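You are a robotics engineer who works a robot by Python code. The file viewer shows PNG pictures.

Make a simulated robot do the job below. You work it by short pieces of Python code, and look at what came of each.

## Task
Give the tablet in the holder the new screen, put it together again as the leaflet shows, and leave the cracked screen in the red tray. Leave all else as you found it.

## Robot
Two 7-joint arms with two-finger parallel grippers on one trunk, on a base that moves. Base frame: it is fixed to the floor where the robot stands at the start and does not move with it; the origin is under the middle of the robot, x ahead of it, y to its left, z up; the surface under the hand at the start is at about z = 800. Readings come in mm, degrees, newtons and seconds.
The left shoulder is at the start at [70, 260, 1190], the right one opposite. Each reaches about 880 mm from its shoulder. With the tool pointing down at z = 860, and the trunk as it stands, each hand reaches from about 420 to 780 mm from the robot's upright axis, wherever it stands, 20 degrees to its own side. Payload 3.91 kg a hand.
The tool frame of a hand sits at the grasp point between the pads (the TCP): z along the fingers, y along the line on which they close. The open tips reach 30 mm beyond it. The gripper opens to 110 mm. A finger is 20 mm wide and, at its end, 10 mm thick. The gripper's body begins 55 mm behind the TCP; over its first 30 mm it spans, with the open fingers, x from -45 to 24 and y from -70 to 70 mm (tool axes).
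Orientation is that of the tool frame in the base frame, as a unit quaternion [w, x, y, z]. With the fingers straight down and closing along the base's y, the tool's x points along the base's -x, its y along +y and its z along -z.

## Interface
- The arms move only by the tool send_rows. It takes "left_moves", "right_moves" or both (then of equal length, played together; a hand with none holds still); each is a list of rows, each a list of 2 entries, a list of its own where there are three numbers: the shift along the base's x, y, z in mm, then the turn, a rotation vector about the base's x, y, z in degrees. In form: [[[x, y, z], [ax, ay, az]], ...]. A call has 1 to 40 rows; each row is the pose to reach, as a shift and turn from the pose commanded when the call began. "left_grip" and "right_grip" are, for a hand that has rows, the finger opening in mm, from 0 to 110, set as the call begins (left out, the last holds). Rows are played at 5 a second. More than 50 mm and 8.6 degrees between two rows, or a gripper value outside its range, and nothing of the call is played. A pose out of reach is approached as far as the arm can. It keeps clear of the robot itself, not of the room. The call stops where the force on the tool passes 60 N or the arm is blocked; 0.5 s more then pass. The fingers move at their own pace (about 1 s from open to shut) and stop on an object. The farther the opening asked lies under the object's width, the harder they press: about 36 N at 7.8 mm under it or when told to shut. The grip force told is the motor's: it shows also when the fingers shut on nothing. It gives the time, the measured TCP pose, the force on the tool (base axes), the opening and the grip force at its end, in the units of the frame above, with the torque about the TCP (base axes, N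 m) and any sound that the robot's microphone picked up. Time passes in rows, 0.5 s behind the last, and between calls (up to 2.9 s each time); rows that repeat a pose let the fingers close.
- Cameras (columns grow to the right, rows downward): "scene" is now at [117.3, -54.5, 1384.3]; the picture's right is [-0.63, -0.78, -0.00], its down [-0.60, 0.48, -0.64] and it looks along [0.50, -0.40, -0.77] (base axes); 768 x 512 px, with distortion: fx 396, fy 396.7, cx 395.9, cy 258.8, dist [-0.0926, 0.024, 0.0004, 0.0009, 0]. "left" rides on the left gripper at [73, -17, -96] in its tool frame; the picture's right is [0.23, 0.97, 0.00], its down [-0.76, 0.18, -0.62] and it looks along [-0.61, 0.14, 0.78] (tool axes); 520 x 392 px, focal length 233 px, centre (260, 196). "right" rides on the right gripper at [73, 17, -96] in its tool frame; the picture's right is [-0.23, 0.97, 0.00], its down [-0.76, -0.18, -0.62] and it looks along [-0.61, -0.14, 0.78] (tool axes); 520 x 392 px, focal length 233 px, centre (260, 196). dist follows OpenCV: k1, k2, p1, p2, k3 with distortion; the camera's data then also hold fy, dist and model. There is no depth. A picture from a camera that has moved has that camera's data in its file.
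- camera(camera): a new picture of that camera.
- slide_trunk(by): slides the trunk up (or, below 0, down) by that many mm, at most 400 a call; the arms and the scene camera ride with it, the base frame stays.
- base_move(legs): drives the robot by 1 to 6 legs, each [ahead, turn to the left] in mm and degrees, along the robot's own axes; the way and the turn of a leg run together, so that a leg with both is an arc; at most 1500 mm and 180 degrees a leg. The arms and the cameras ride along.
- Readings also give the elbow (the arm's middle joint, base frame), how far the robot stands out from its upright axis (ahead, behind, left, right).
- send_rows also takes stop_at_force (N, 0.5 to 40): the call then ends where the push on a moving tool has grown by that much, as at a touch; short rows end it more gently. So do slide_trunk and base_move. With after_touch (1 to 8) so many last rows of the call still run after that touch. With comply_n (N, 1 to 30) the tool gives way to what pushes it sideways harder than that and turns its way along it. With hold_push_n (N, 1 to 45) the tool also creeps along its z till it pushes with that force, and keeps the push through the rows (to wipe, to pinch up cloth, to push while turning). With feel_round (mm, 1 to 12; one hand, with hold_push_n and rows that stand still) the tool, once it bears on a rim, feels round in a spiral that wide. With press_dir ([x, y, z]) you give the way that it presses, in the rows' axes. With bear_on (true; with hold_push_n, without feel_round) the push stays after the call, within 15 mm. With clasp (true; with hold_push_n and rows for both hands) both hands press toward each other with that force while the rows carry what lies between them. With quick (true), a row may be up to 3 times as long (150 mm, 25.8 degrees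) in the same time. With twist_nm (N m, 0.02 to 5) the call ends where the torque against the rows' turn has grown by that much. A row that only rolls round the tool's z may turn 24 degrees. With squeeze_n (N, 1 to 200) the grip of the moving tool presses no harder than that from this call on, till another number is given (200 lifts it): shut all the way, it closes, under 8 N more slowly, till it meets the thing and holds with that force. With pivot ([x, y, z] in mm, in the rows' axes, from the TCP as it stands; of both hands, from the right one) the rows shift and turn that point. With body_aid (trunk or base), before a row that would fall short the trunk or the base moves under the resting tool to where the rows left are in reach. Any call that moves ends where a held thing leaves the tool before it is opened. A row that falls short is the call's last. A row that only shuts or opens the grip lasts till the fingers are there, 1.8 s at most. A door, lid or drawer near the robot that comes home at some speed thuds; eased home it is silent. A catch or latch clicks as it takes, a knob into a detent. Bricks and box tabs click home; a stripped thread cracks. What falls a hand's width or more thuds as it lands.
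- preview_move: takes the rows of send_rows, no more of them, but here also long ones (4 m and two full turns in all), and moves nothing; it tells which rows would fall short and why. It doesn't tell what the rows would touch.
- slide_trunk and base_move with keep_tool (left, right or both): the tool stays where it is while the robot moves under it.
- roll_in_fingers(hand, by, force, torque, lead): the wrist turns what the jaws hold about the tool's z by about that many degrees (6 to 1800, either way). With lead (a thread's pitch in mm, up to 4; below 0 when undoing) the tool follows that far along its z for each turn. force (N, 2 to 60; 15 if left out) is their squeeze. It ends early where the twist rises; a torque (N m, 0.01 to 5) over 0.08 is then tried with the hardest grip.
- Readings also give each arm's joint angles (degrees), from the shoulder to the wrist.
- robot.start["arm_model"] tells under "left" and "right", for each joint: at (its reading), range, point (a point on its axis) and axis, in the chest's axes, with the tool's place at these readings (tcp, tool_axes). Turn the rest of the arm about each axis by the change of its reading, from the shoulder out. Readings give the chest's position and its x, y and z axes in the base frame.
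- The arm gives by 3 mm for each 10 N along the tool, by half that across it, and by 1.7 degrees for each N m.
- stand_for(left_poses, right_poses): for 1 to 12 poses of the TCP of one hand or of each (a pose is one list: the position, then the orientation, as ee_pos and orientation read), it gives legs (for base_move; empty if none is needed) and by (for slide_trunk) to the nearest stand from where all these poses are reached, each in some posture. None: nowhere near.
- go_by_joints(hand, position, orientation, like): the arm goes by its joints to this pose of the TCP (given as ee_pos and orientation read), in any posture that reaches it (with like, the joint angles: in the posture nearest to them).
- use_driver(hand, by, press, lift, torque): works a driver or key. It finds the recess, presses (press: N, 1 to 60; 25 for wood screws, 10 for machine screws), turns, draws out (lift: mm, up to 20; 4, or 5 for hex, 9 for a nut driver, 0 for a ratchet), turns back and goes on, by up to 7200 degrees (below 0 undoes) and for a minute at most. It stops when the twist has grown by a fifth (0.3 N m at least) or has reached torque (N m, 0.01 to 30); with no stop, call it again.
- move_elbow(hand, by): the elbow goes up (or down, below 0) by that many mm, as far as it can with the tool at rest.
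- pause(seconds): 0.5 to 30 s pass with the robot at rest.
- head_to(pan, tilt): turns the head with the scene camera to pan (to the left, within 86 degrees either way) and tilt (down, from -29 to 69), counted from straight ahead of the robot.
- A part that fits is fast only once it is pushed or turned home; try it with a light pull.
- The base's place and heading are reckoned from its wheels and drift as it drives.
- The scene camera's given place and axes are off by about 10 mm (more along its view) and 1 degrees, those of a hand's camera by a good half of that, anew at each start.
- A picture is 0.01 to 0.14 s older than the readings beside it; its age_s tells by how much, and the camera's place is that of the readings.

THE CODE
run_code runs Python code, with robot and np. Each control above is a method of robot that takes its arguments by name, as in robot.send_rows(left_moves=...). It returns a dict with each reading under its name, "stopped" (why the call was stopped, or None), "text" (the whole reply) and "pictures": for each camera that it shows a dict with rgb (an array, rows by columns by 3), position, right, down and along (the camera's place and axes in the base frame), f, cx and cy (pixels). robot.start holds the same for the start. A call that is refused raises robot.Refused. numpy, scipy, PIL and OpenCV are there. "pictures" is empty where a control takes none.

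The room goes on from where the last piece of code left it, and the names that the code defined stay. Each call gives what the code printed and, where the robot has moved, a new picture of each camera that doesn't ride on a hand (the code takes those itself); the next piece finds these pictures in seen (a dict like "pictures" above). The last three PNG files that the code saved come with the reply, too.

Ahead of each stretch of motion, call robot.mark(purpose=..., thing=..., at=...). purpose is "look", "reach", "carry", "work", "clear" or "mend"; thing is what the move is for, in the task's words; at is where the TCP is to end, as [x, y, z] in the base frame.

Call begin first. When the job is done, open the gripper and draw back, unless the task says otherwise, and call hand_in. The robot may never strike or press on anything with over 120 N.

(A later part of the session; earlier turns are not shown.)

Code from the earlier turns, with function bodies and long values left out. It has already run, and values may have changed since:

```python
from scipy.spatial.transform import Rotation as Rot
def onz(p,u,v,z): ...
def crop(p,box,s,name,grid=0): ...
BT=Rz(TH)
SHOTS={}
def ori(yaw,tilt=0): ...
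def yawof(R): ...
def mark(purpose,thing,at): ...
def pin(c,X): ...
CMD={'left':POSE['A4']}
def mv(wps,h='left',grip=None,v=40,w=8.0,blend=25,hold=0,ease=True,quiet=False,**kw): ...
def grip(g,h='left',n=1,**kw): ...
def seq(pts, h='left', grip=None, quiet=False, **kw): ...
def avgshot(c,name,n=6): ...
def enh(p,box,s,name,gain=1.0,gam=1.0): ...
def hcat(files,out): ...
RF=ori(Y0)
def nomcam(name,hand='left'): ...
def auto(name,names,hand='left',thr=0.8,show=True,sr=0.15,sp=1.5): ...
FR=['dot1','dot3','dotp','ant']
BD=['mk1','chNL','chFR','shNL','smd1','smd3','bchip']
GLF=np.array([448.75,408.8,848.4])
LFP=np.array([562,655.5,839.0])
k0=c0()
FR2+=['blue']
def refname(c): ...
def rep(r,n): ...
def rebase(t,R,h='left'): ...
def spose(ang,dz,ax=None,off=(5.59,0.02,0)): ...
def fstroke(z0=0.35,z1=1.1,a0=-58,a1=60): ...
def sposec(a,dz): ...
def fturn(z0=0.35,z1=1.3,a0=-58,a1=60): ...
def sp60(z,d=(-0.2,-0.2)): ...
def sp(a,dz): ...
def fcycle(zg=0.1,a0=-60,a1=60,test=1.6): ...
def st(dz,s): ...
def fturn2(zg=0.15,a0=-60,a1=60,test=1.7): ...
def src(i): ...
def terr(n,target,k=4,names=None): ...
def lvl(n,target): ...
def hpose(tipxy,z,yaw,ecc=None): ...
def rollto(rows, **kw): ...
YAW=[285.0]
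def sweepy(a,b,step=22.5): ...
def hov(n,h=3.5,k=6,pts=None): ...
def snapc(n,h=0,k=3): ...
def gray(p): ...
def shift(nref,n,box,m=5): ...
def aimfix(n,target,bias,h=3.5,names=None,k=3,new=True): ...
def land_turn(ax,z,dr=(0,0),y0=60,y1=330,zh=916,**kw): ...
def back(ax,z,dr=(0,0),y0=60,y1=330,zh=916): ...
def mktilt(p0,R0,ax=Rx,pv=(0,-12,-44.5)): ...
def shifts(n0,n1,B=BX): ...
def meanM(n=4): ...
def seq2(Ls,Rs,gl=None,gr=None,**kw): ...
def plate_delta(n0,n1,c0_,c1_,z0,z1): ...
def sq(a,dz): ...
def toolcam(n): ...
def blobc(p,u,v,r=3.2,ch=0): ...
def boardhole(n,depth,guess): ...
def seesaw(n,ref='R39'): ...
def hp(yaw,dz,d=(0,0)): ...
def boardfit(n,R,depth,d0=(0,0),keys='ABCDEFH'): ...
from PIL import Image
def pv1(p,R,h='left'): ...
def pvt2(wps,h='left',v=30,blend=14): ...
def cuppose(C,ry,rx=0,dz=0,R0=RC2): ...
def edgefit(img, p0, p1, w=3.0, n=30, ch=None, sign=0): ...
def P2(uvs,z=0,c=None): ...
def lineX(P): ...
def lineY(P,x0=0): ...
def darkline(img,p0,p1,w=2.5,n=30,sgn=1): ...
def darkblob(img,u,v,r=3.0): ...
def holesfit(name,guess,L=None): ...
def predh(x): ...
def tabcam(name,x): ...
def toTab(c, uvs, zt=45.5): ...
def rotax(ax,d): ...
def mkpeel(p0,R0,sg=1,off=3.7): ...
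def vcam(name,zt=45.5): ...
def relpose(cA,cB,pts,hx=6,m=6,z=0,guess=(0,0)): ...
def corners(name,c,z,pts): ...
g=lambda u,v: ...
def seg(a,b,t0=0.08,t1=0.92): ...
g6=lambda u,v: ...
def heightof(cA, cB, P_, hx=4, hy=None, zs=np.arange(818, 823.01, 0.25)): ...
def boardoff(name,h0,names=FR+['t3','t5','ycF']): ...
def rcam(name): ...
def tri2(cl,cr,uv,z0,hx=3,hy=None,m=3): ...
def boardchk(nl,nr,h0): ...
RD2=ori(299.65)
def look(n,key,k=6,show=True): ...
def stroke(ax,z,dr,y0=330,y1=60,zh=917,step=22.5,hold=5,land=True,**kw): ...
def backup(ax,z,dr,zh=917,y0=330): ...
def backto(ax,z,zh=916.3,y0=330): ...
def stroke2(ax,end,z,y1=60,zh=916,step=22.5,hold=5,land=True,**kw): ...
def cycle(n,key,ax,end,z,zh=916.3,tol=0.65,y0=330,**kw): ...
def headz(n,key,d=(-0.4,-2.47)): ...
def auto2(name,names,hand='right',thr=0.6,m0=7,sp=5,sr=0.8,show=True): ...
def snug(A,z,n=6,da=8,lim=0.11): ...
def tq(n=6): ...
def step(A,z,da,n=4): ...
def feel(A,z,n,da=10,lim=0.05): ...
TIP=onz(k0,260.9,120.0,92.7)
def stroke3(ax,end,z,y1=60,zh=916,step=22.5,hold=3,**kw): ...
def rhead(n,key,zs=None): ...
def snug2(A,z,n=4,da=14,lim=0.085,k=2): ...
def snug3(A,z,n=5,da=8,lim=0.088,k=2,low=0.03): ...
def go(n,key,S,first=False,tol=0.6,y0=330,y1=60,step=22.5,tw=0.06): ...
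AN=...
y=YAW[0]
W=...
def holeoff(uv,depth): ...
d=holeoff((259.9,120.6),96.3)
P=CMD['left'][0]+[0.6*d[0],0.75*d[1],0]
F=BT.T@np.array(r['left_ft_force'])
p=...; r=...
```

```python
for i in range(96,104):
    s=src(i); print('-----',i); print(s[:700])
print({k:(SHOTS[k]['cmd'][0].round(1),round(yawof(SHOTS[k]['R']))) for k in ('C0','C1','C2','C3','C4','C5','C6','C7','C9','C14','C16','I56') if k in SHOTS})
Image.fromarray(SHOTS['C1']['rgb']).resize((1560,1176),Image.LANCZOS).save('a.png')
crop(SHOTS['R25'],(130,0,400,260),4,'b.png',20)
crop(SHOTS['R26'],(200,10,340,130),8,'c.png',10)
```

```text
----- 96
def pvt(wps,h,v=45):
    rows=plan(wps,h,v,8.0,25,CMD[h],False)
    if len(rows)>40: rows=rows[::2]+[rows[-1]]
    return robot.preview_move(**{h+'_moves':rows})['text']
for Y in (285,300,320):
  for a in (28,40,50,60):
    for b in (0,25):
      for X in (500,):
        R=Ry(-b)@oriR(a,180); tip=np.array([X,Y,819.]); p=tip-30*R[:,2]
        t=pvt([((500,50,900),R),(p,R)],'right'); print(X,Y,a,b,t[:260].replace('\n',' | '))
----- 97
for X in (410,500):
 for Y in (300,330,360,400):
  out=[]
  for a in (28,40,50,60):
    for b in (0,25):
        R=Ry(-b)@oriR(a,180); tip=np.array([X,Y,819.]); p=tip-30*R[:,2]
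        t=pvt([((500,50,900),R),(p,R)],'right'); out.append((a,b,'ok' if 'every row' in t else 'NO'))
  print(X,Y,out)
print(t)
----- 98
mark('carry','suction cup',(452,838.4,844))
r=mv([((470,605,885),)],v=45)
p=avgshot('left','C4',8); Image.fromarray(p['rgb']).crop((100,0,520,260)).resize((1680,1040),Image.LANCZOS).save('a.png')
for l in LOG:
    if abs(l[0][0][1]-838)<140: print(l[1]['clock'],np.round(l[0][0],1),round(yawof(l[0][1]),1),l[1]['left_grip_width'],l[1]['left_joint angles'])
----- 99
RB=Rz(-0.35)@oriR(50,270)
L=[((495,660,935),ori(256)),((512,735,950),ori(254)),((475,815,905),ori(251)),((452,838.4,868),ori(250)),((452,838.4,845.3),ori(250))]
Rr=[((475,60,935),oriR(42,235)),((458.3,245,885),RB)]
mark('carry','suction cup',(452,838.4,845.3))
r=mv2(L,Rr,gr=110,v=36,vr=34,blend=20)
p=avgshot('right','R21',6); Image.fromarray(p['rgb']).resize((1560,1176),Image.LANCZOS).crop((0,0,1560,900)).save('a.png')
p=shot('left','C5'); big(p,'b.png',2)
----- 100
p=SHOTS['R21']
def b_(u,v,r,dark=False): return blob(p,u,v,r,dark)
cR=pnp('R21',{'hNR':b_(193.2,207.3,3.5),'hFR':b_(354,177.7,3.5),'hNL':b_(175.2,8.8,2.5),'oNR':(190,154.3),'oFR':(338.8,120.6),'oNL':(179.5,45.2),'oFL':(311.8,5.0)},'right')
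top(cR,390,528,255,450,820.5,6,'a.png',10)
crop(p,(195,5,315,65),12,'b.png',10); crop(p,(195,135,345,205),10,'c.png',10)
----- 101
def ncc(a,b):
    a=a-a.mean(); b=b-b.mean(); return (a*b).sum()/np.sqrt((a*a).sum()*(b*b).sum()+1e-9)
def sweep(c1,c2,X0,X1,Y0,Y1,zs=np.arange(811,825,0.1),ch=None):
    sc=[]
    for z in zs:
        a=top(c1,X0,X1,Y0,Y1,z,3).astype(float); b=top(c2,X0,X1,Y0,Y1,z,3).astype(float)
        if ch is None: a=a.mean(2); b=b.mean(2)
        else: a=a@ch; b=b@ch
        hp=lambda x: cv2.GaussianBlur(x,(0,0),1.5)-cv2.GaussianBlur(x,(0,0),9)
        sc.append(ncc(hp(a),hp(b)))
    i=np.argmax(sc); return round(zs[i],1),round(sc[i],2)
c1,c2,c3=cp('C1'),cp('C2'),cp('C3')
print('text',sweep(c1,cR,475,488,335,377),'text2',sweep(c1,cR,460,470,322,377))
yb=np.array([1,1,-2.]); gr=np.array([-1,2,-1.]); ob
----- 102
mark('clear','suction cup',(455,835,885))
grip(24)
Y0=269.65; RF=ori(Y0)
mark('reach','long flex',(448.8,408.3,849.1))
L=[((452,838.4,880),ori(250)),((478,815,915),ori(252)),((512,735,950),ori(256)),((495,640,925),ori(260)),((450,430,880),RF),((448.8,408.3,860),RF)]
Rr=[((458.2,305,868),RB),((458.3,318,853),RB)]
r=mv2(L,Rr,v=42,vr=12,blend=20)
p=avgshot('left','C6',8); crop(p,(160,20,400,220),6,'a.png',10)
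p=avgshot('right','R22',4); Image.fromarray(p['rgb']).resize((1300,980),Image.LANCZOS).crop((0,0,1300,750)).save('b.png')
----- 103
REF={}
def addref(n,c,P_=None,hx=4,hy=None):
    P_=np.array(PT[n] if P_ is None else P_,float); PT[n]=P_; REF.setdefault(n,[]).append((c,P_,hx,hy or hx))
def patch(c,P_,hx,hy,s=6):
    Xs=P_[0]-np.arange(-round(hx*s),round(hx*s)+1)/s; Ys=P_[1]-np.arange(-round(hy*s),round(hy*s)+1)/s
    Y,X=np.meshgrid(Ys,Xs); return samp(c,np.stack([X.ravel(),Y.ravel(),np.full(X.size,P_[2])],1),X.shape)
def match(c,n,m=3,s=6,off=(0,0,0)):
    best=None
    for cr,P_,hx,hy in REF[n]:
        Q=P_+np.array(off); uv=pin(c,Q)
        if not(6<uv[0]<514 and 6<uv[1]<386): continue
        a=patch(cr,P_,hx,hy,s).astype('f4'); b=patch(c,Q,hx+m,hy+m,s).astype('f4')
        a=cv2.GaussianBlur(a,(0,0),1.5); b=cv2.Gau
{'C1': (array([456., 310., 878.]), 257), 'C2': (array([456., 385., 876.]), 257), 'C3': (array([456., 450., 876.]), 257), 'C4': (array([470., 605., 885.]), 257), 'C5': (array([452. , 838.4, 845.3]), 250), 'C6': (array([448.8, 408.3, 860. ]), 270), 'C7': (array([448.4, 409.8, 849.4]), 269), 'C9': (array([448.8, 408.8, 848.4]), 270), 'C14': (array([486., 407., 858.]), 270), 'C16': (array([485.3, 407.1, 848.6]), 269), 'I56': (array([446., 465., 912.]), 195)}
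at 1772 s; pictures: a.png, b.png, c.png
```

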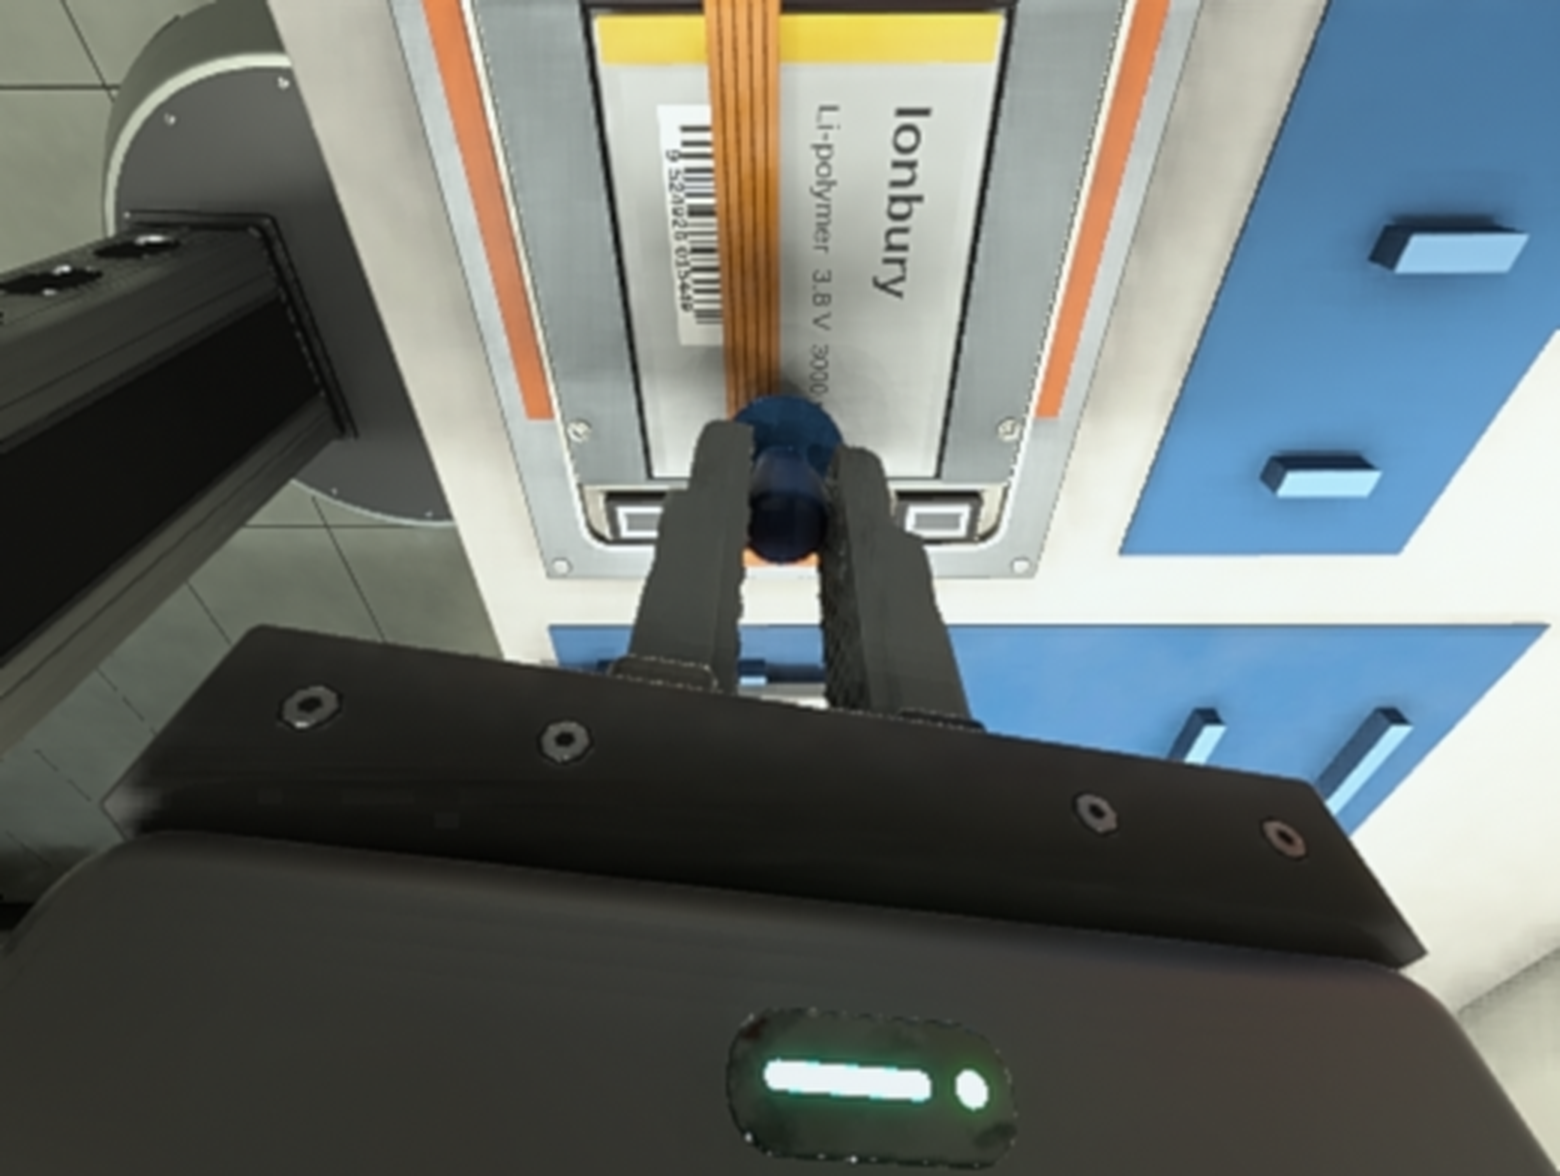

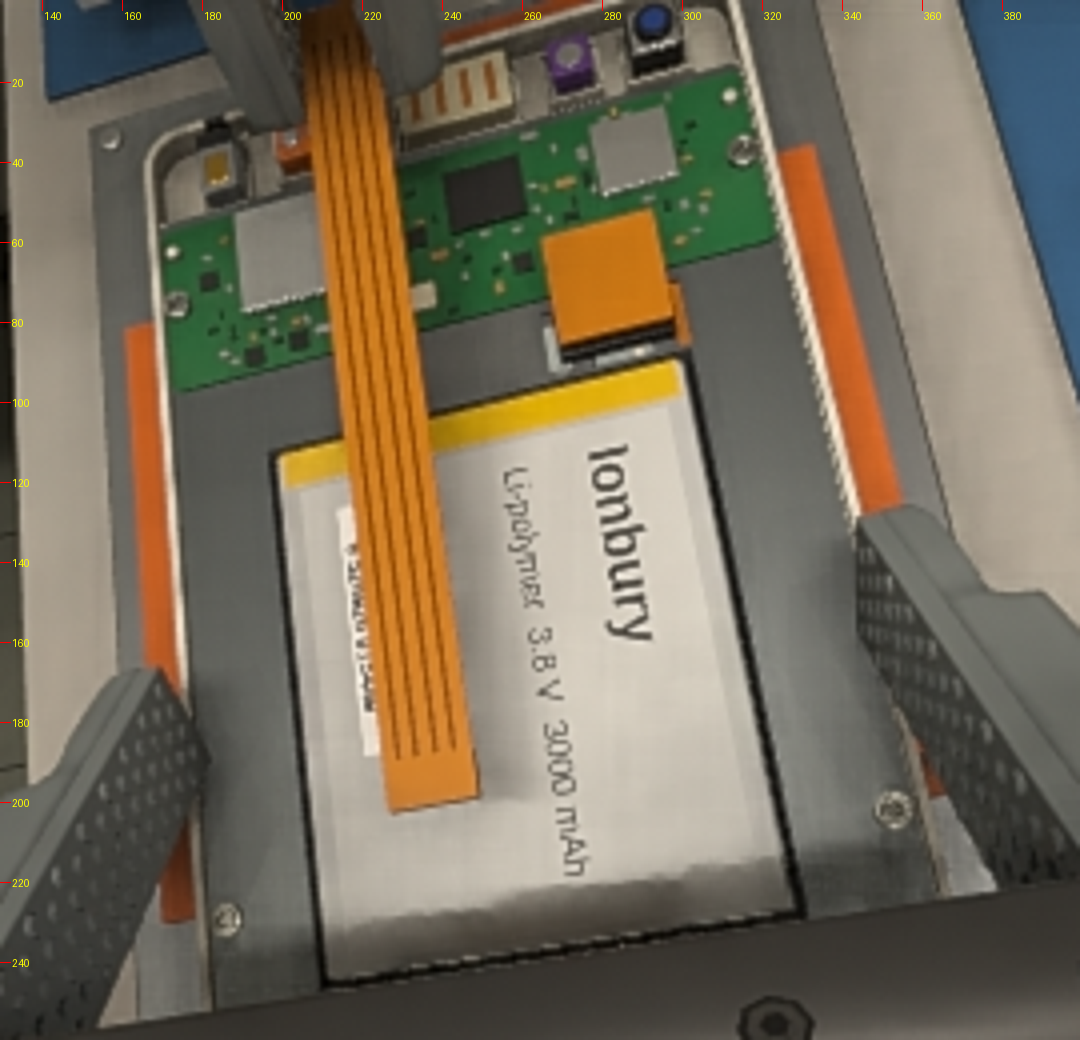

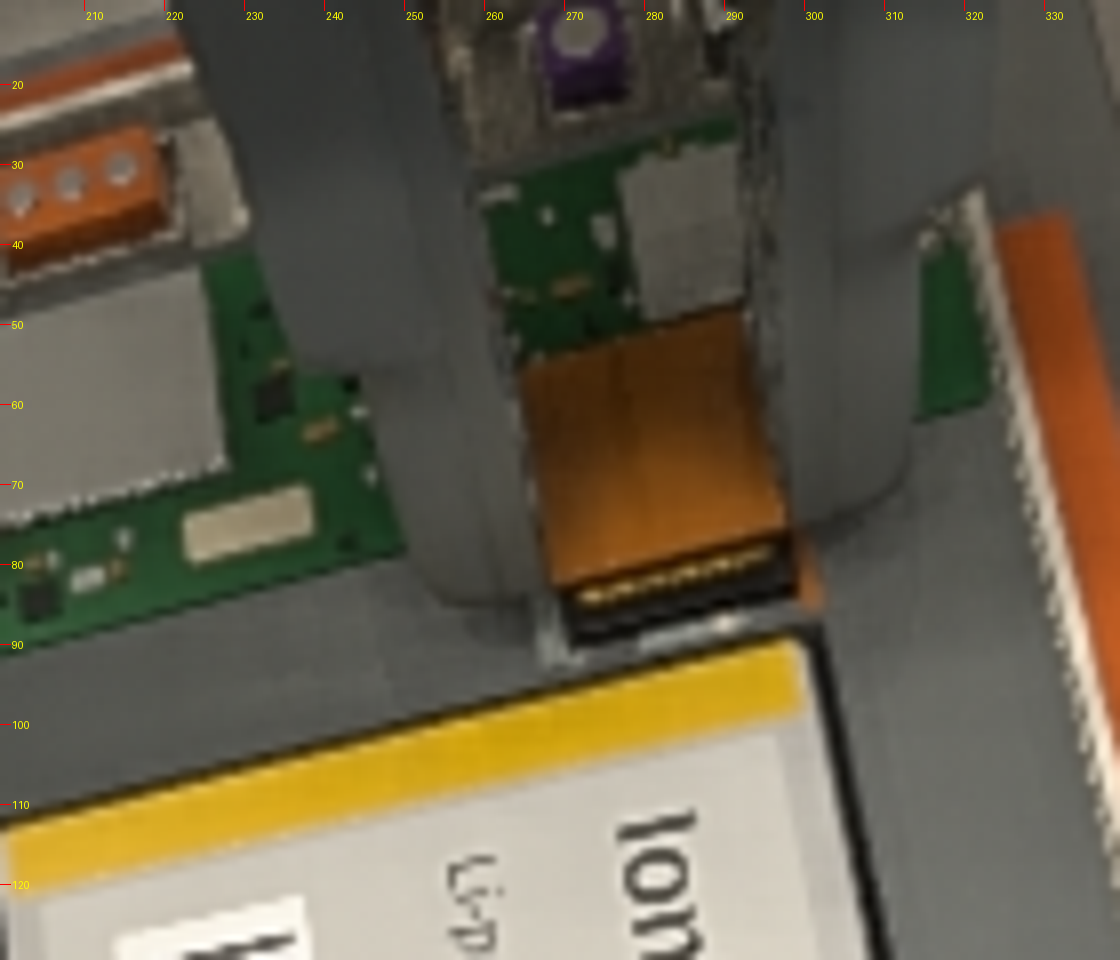

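```python
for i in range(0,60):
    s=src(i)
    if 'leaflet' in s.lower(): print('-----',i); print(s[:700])
print([k for k in SHOTS][:60])
```

```text
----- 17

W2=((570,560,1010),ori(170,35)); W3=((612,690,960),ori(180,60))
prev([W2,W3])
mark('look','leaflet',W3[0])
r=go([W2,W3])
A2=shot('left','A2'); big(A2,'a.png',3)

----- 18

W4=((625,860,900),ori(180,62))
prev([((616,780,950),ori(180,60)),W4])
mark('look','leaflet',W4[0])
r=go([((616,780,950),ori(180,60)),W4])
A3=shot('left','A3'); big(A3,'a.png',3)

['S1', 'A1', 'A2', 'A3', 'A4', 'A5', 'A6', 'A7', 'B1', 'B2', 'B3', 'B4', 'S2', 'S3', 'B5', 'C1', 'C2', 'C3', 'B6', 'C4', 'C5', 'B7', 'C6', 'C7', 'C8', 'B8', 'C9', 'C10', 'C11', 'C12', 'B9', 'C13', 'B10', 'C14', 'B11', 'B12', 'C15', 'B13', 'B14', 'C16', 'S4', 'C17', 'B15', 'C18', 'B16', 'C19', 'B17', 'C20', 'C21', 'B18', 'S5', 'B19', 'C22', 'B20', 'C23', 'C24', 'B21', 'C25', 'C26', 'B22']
at 1772 s; pictures: none, as the robot has not moved
```

```python
Image.fromarray(SHOTS['A2']['rgb']).resize((1560,1176),Image.LANCZOS).save('a.png')
Image.fromarray(SHOTS['A3']['rgb']).resize((1560,1176),Image.LANCZOS).save('b.png')
```

```text
at 1772 s; pictures: a.png, b.png
```

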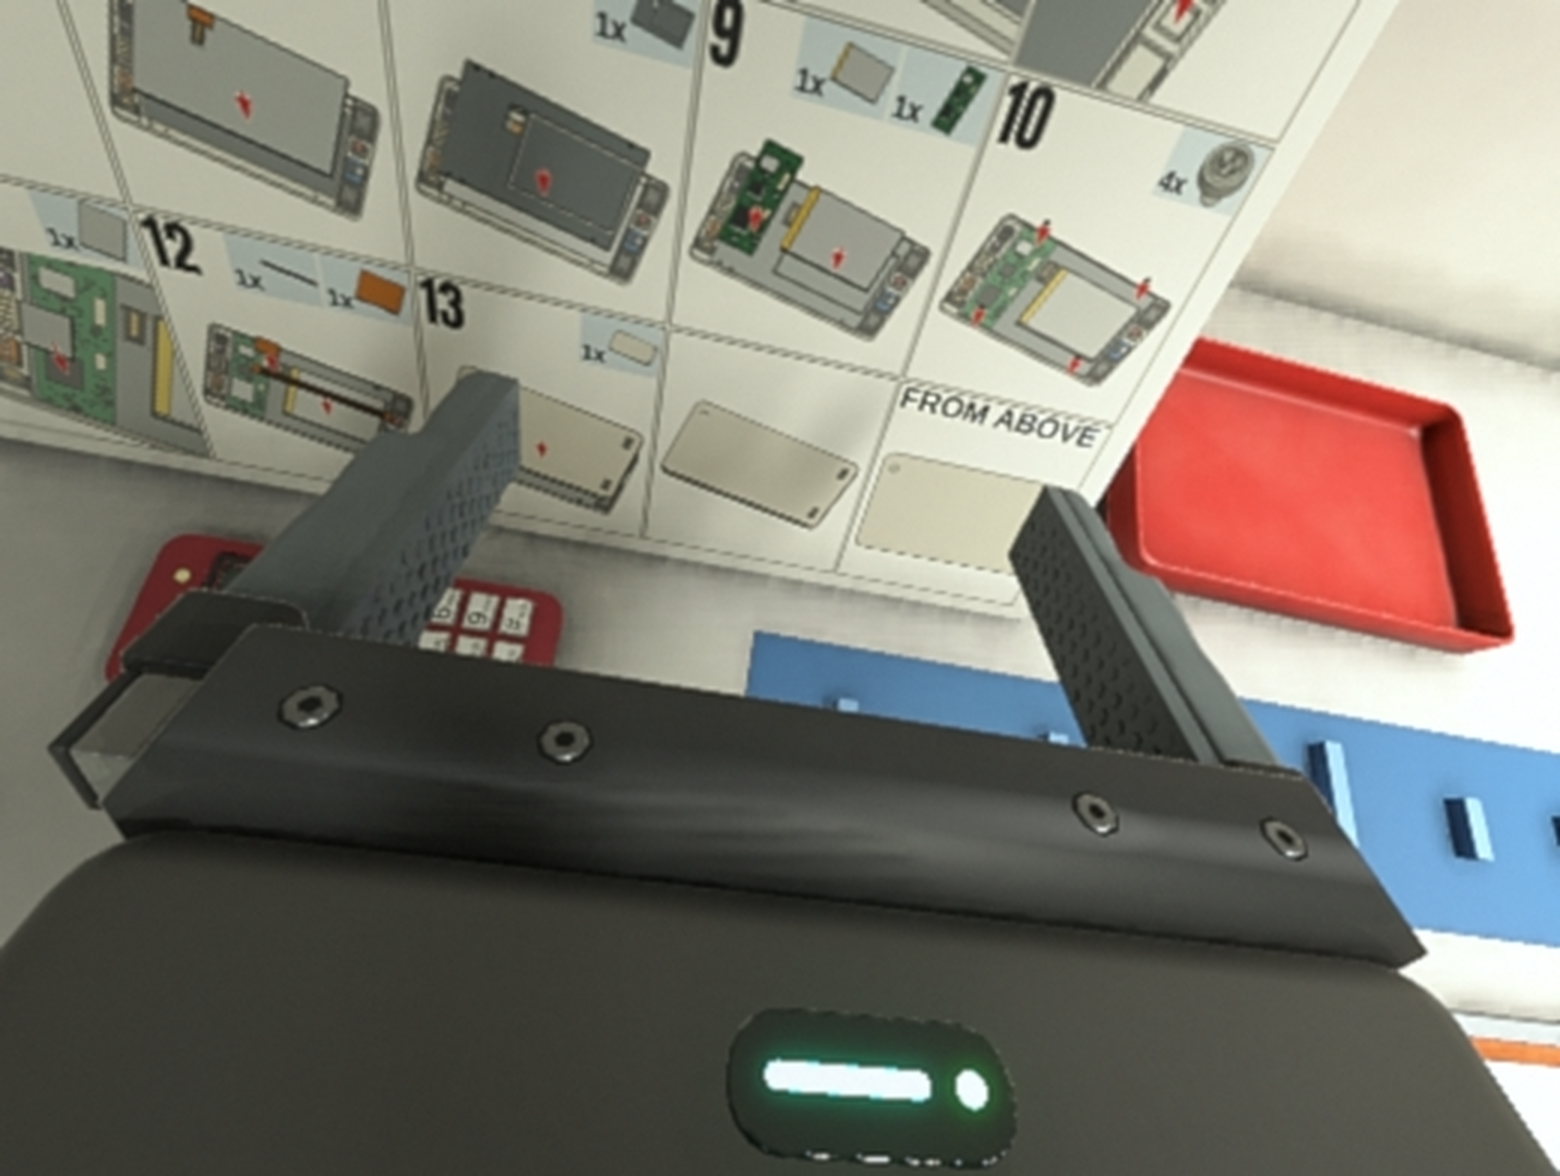

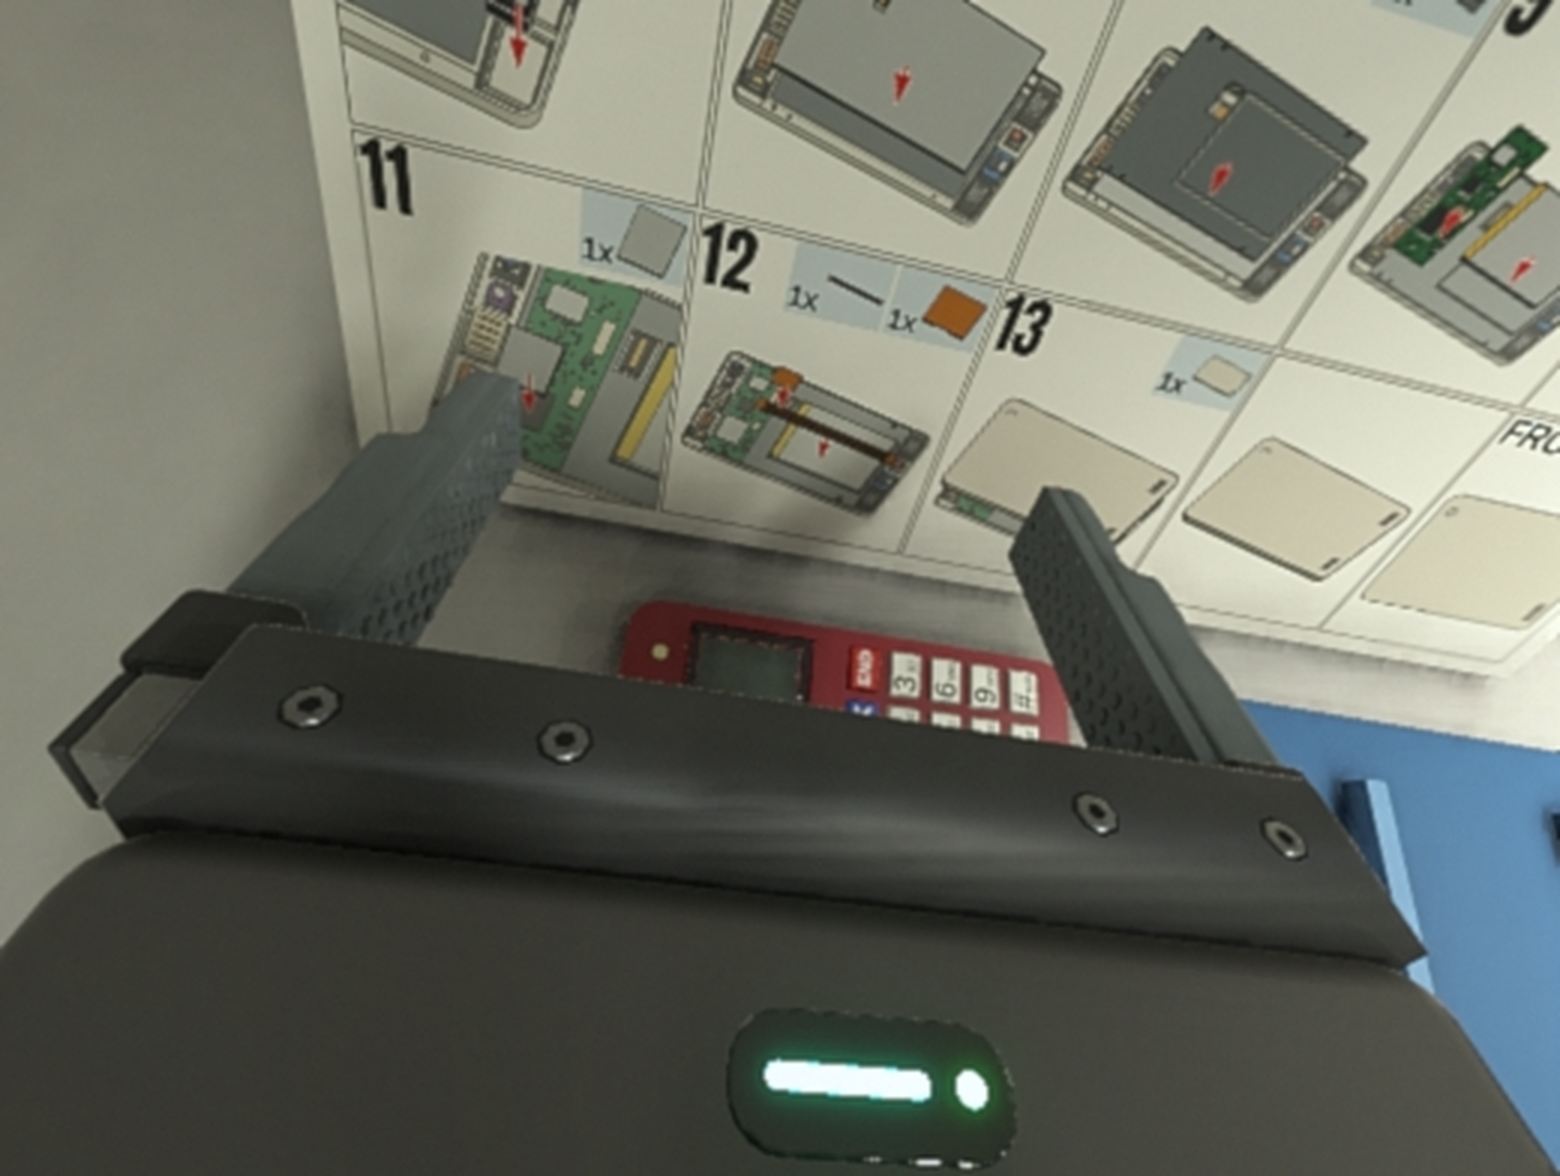

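```python
P=CMD['left'][0].copy()
mark('clear','screwdriver',(P[0],P[1],968))
r=seq([(P,RD2)]*3+[(P+[0,0,z],RD2) for z in (4,16,36,58,72)],grip=42,quiet=True); print(r.get('heard'))
mark('reach','long flex',LFP)
W=[((462,707,976),ori(294)),((520,680,955),ori(280)),((560,657,885),RF),((562,655.5,862),RF),((562,655.5,852),RF)]
r=mv(W,grip=28,v=40,blend=12,hold=2)
p=avgshot('left','N4',8)
crop(p,(200,90,330,240),5,'t1.png',10); crop(SHOTS['C13'],(200,90,330,240),5,'t2.png',10); crop(SHOTS['C12'],(200,90,330,240),5,'t3.png',10); hcat(['t1.png','t2.png','t3.png'],'a.png')
p=avgshot('scene','S24',4); crop(p,(160,200,340,320),7,'b.png',10)
```

```text
None
t=1776.2 left T=[560.82 656.03 851.  ] yaw=269.6 z=[0.002, 0.004, -1.0] F=[ 0.18 -0.14  0.5 ] M=[0.03, 0.05, 0.01] w=28.4 gf=0.1 q=[80.9, 52.5, -120.4, 65.2, -53.1, 9.5, 19.5] stop=None
   left joints allow a turn about the tool's z of: [200.0, -170.0]
   meas-cmd [-1.18  0.53 -1.  ] [ 0.22 -0.14 -0.05]
N4 camTCP-cmd [ 1.49 -0.22 -2.59] [ 0.08 -0.04 -0.03]
at 1776 s; pictures: scene, a.png, b.png
```

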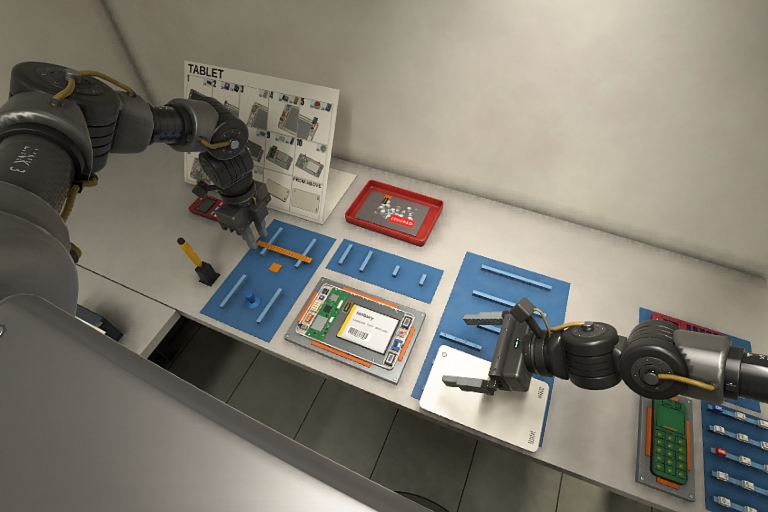

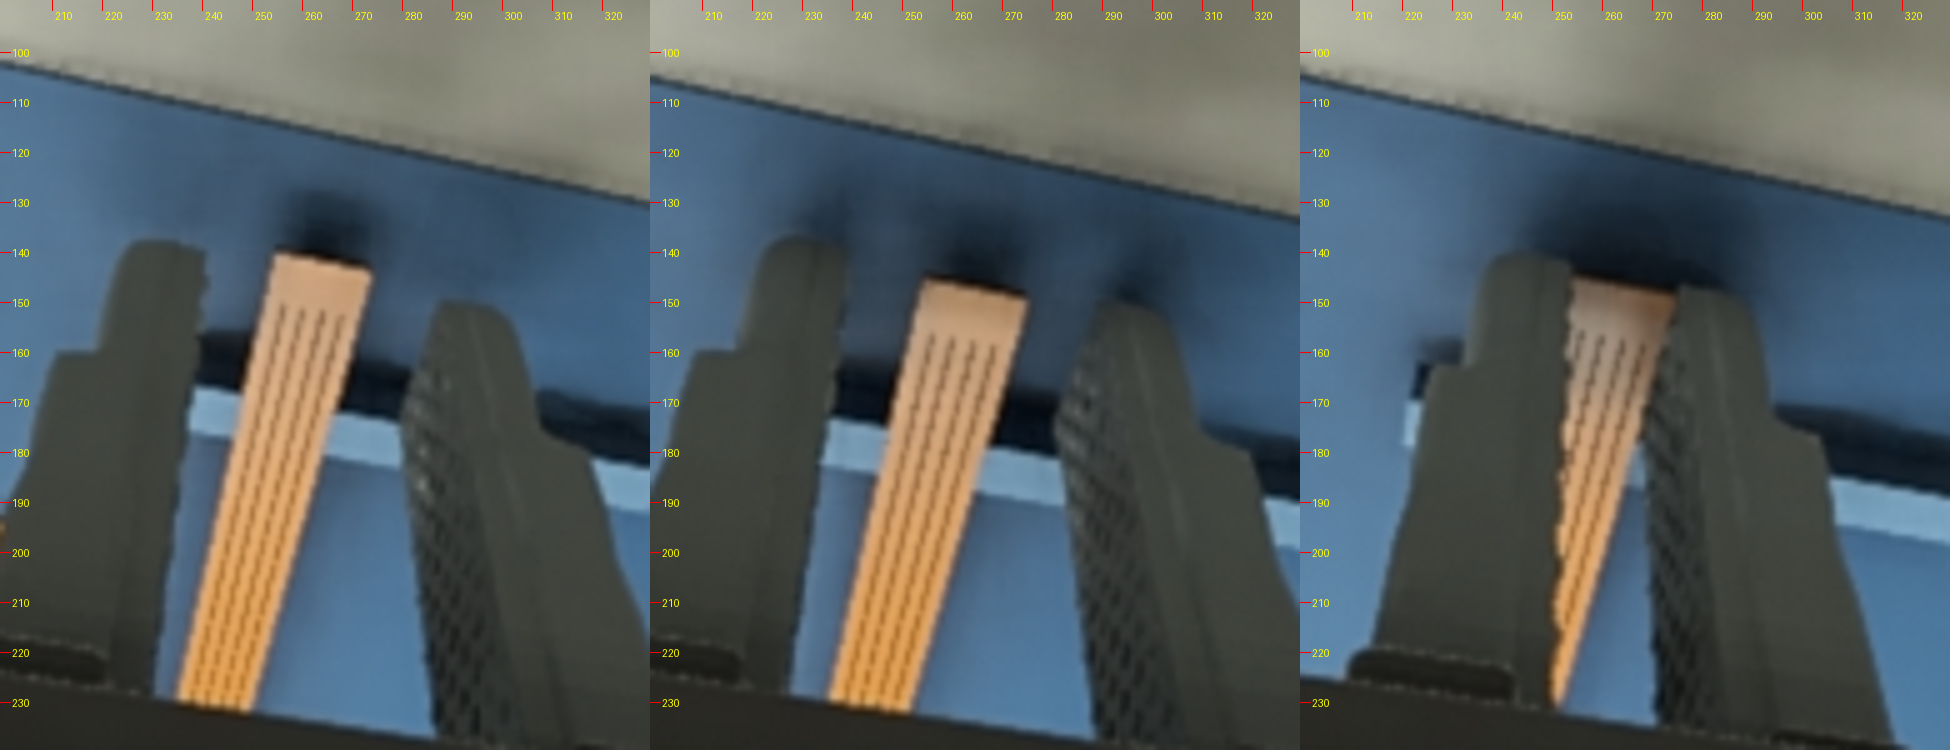

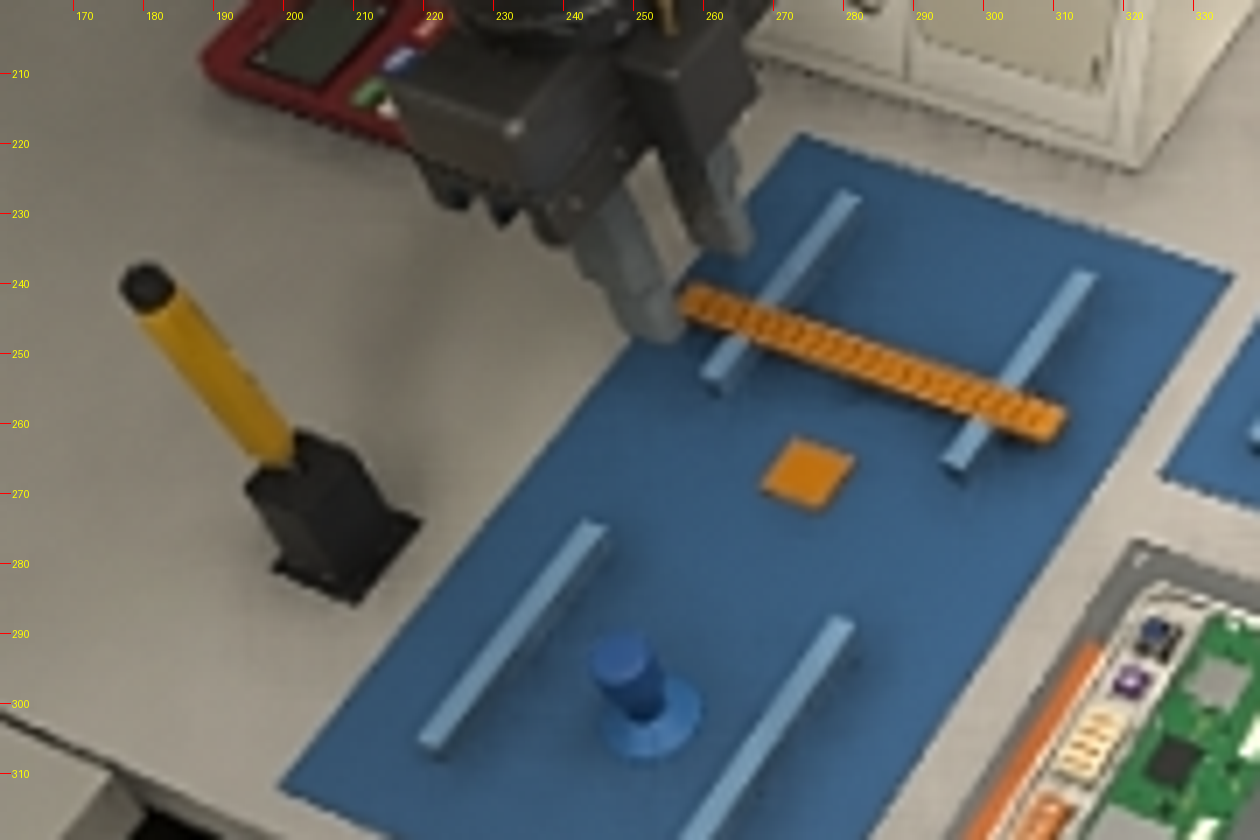

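```python
r=mv([((562,655.5,840.2),RF)],v=10,hold=2)
p=avgshot('left','N5',8)
crop(p,(225,125,305,235),7,'t1.png',10); crop(SHOTS['C13'],(225,125,305,235),7,'t2.png',10); hcat(['t1.png','t2.png'],'a.png')
shifts('C13','N5',{'end':(248,138,280,165),'rail':(238,165,278,195),'far':(232,205,262,225),'matedge':(200,95,330,135)})
for n in ('C13','N5'):
    c=nomcam(n); print(n,c['tcp'],np.degrees(Rot.from_matrix(c['R']@RF.T).as_rotvec()))
```

```text
t=1778.0 left T=[561.94 657.03 840.4 ] yaw=269.6 z=[0.002, 0.004, -1.0] F=[0.61 0.49 0.7 ] M=[0.01, -0.0, -0.06] w=28.4 gf=0.0 q=[79.2, 51.6, -120.2, 63.6, -51.8, 9.8, 19.3] stop=None
   left joints allow a turn about the tool's z of: [200.0, -170.0]
   meas-cmd [-0.06  1.53  0.2 ] [ 0.22 -0.14 -0.05]
N5 camTCP-cmd [ 2.47  1.15 -2.45] [ 0.05 -0.05 -0.06]
  end            [-0.2  2.2] 0.99
  rail           [-0.2  1.8] 0.99
  far            [ 1.  -2.3] 0.99
  matedge        [-0.2  3. ] 0.99
C13 [562.  655.5 839.2] [0. 0. 0.]
N5 [562.  655.5 840.2] [0. 0. 0.]
at 1778 s; pictures: scene, a.png
```

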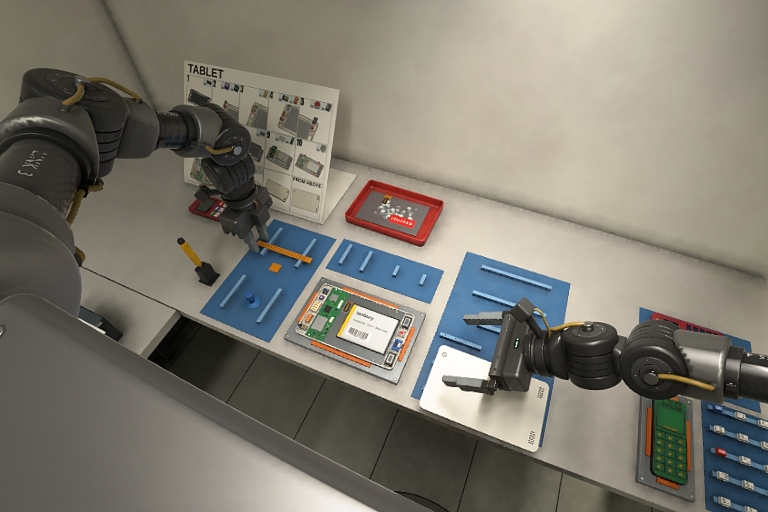

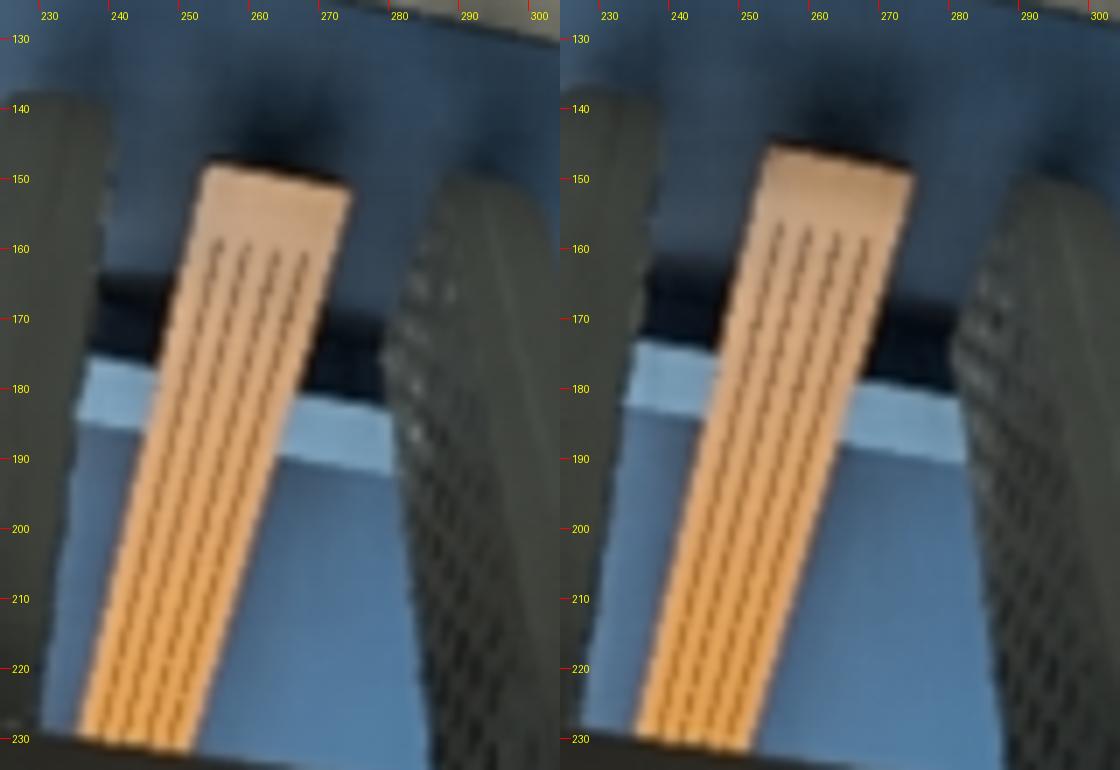

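```python
P=np.array([562,653.9,840.0])
r=seq([(P+[0,0.7,0.1],RF),(P,RF),(P,RF),(P,RF)])
p=avgshot('left','N6',6); shifts('C13','N6',{'end':(248,138,280,165),'rail':(238,165,278,195),'matedge':(200,95,330,135)})
r=grip(0,squeeze_n=30)
p=avgshot('left','N7',8)
crop(p,(225,125,305,235),7,'t1.png',10); crop(SHOTS['C9'],(225,125,305,235),7,'t2.png',10); crop(SHOTS['C12'],(225,125,305,235),7,'t3.png',10); hcat(['t1.png','t2.png','t3.png'],'a.png')
print(SHOTS['C9']['grip'])
```

```text
t=1778.9 left T=[562.56 654.05 841.1 ] yaw=269.6 z=[0.002, 0.004, -1.0] F=[ 0.82 -0.47  0.5 ] M=[-0.04, 0.04, 0.02] w=28.4 gf=0.0 q=[79.1, 51.5, -120.1, 63.8, -51.9, 9.6, 19.5] stop=None
   left joints allow a turn about the tool's z of: [200.0, -170.0]
   meas-cmd [0.56 0.15 1.1 ] [ 0.22 -0.14 -0.05]
N6 camTCP-cmd [ 1.37  0.21 -2.97] [ 0.07 -0.08 -0.16]
  end            [ 0.2 -0.2] 1.0
  rail           [ 0.2 -0.2] 0.99
  matedge        [0.3 0. ] 1.0
t=1780.1 left T=[563.13 654.85 839.4 ] yaw=269.6 z=[0.0, 0.002, -1.0] F=[ 0.55 -0.31  1.1 ] M=[-0.05, 0.01, -0.02] w=12.3 gf=26.9 q=[79.2, 51.5, -120.1, 63.6, -51.9, 9.8, 19.4] stop=None
   left joints allow a turn about the tool's z of: [200.0, -170.0]
N7 camTCP-cmd [ 1.34  1.77 -1.3 ] [ 0.1  -0.08 -0.01]
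12.3
at 1780 s; pictures: scene, a.png
```

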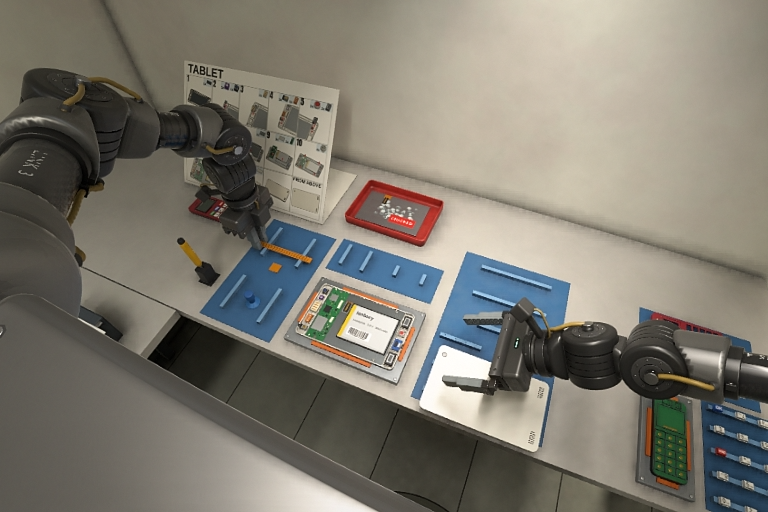

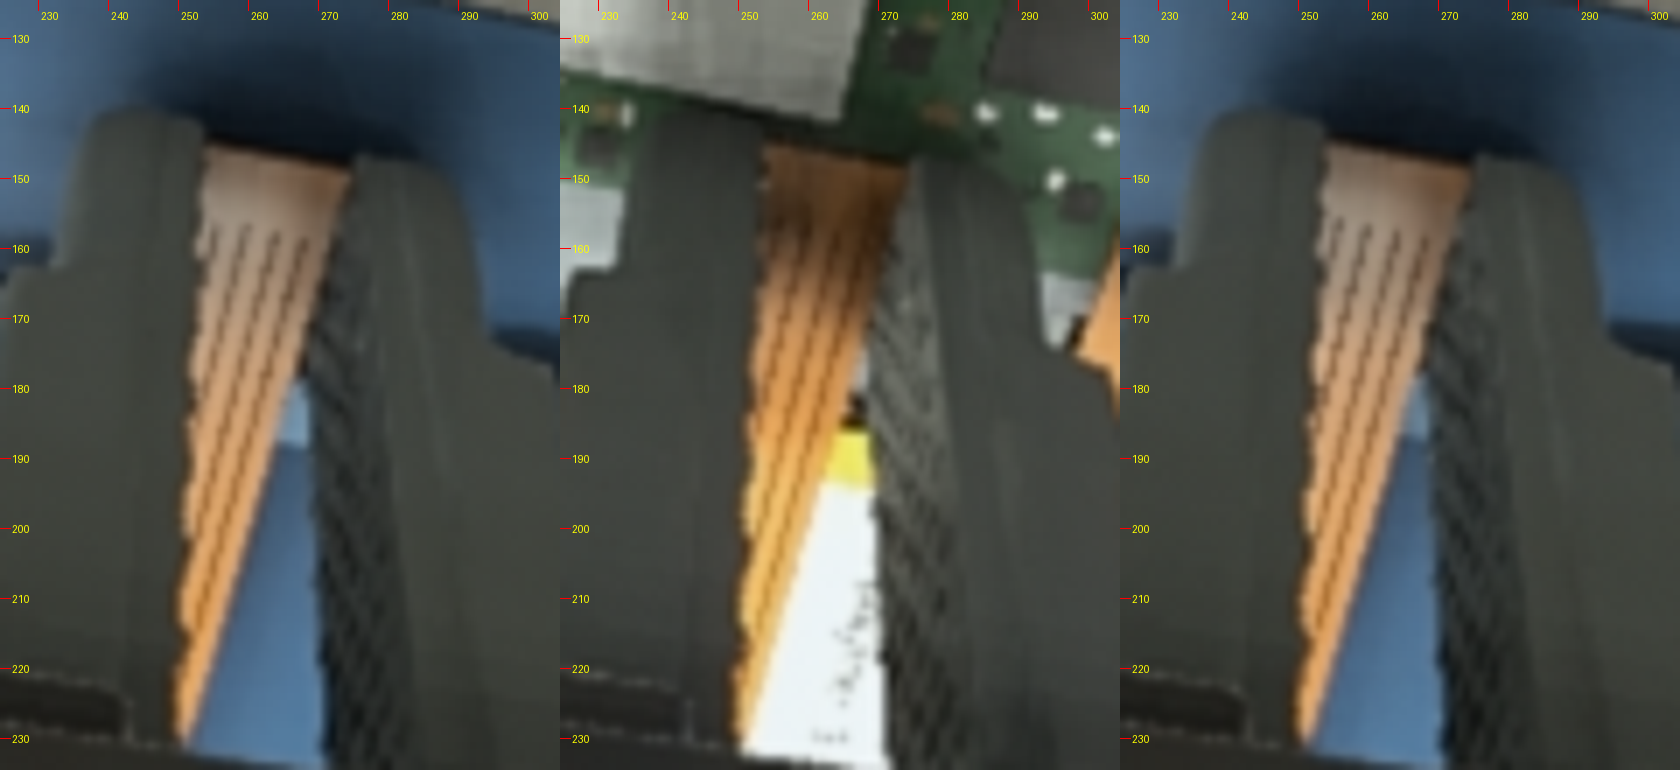

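```python
mark('carry','long flex',GLF)
W=[((562,653.9,854),RF),((553,640,868),RF),((470,510,874),RF),((449,420,866),RF),((448.3,408.8,858),RF),((448.3,408.8,854),RF)]
r=mv(W,v=38,blend=10,hold=3)
p=avgshot('left','N8',8); c=auto('N8',FR+FR2+BD,thr=0.7,sp=2.5,sr=0.25); print(c['tcp'])
c9=auto('C9',FR+FR2+BD,thr=0.7,sp=2.5,sr=0.25); print(c9['tcp'])
p=avgshot('right','R107',12); crop(p,(180,0,330,110),9,'a.png',10)
crop(SHOTS['N8'],(180,90,340,240),5,'t1.png',10); crop(SHOTS['C9'],(180,90,340,240),5,'t2.png',10); hcat(['t1.png','t2.png'],'b.png')
```

```text
t=1782.6 left T=[447.74 411.14 853.9 ] yaw=269.6 z=[0.0, 0.002, -1.0] F=[-0.04 -0.2   0.2 ] M=[0.01, -0.03, 0.02] w=12.2 gf=26.7 q=[77.6, 43.5, -114.6, 111.2, -61.6, -20.0, 66.6] stop=None
   left joints allow a turn about the tool's z of: [240.0, -110.0]
   meas-cmd [-0.56  2.34 -0.1 ] [ 0.11 -0.01 -0.05]
N8 camTCP-cmd [ 1.03  3.01 -2.32] [ 0.03 -0.06 -0.1 ]
N8 true-cmd [ 0.56  1.56 -0.59  0.06 -0.03  0.16] res px {'dot1': [-0.2, -0.0], 'dot3': [-0.4, -0.0], 'dotp': [0.3, -1.1], 'ant': [0.2, 0.4], 'mk1': [0.1, -0.1], 'chNL': [-0.1, 0.2], 'chFR': [-0.1, -0.1], 'shNL': [0.3, 0.0], 'smd1': [0.0, -0.0], 'smd3': [-0.1, 0.1], 'bchip': [-0.1, 0.2]}
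[448.86 410.36 853.41]
C9 true-cmd [-0.22 -0.88 -0.77 -0.03 -0.04 -0.1 ] res px {'dot1': [0.1, -0.0], 'dot3': [-0.1, 0.2], 'dotp': [-0.1, -0.2], 'ant': [0.0, 0.2], 'mk1': [-0.1, -0.0], 'chNL': [0.0, 0.1], 'chFR': [-0.1, -0.2], 'shNL': [0.1, -0.3], 'smd1': [0.2, 0.0], 'smd3': [0.1, 0.1], 'bchip': [-0.2, 0.1]}
[448.53 407.92 847.63]
at 1783 s; pictures: scene, a.png, b.png
```

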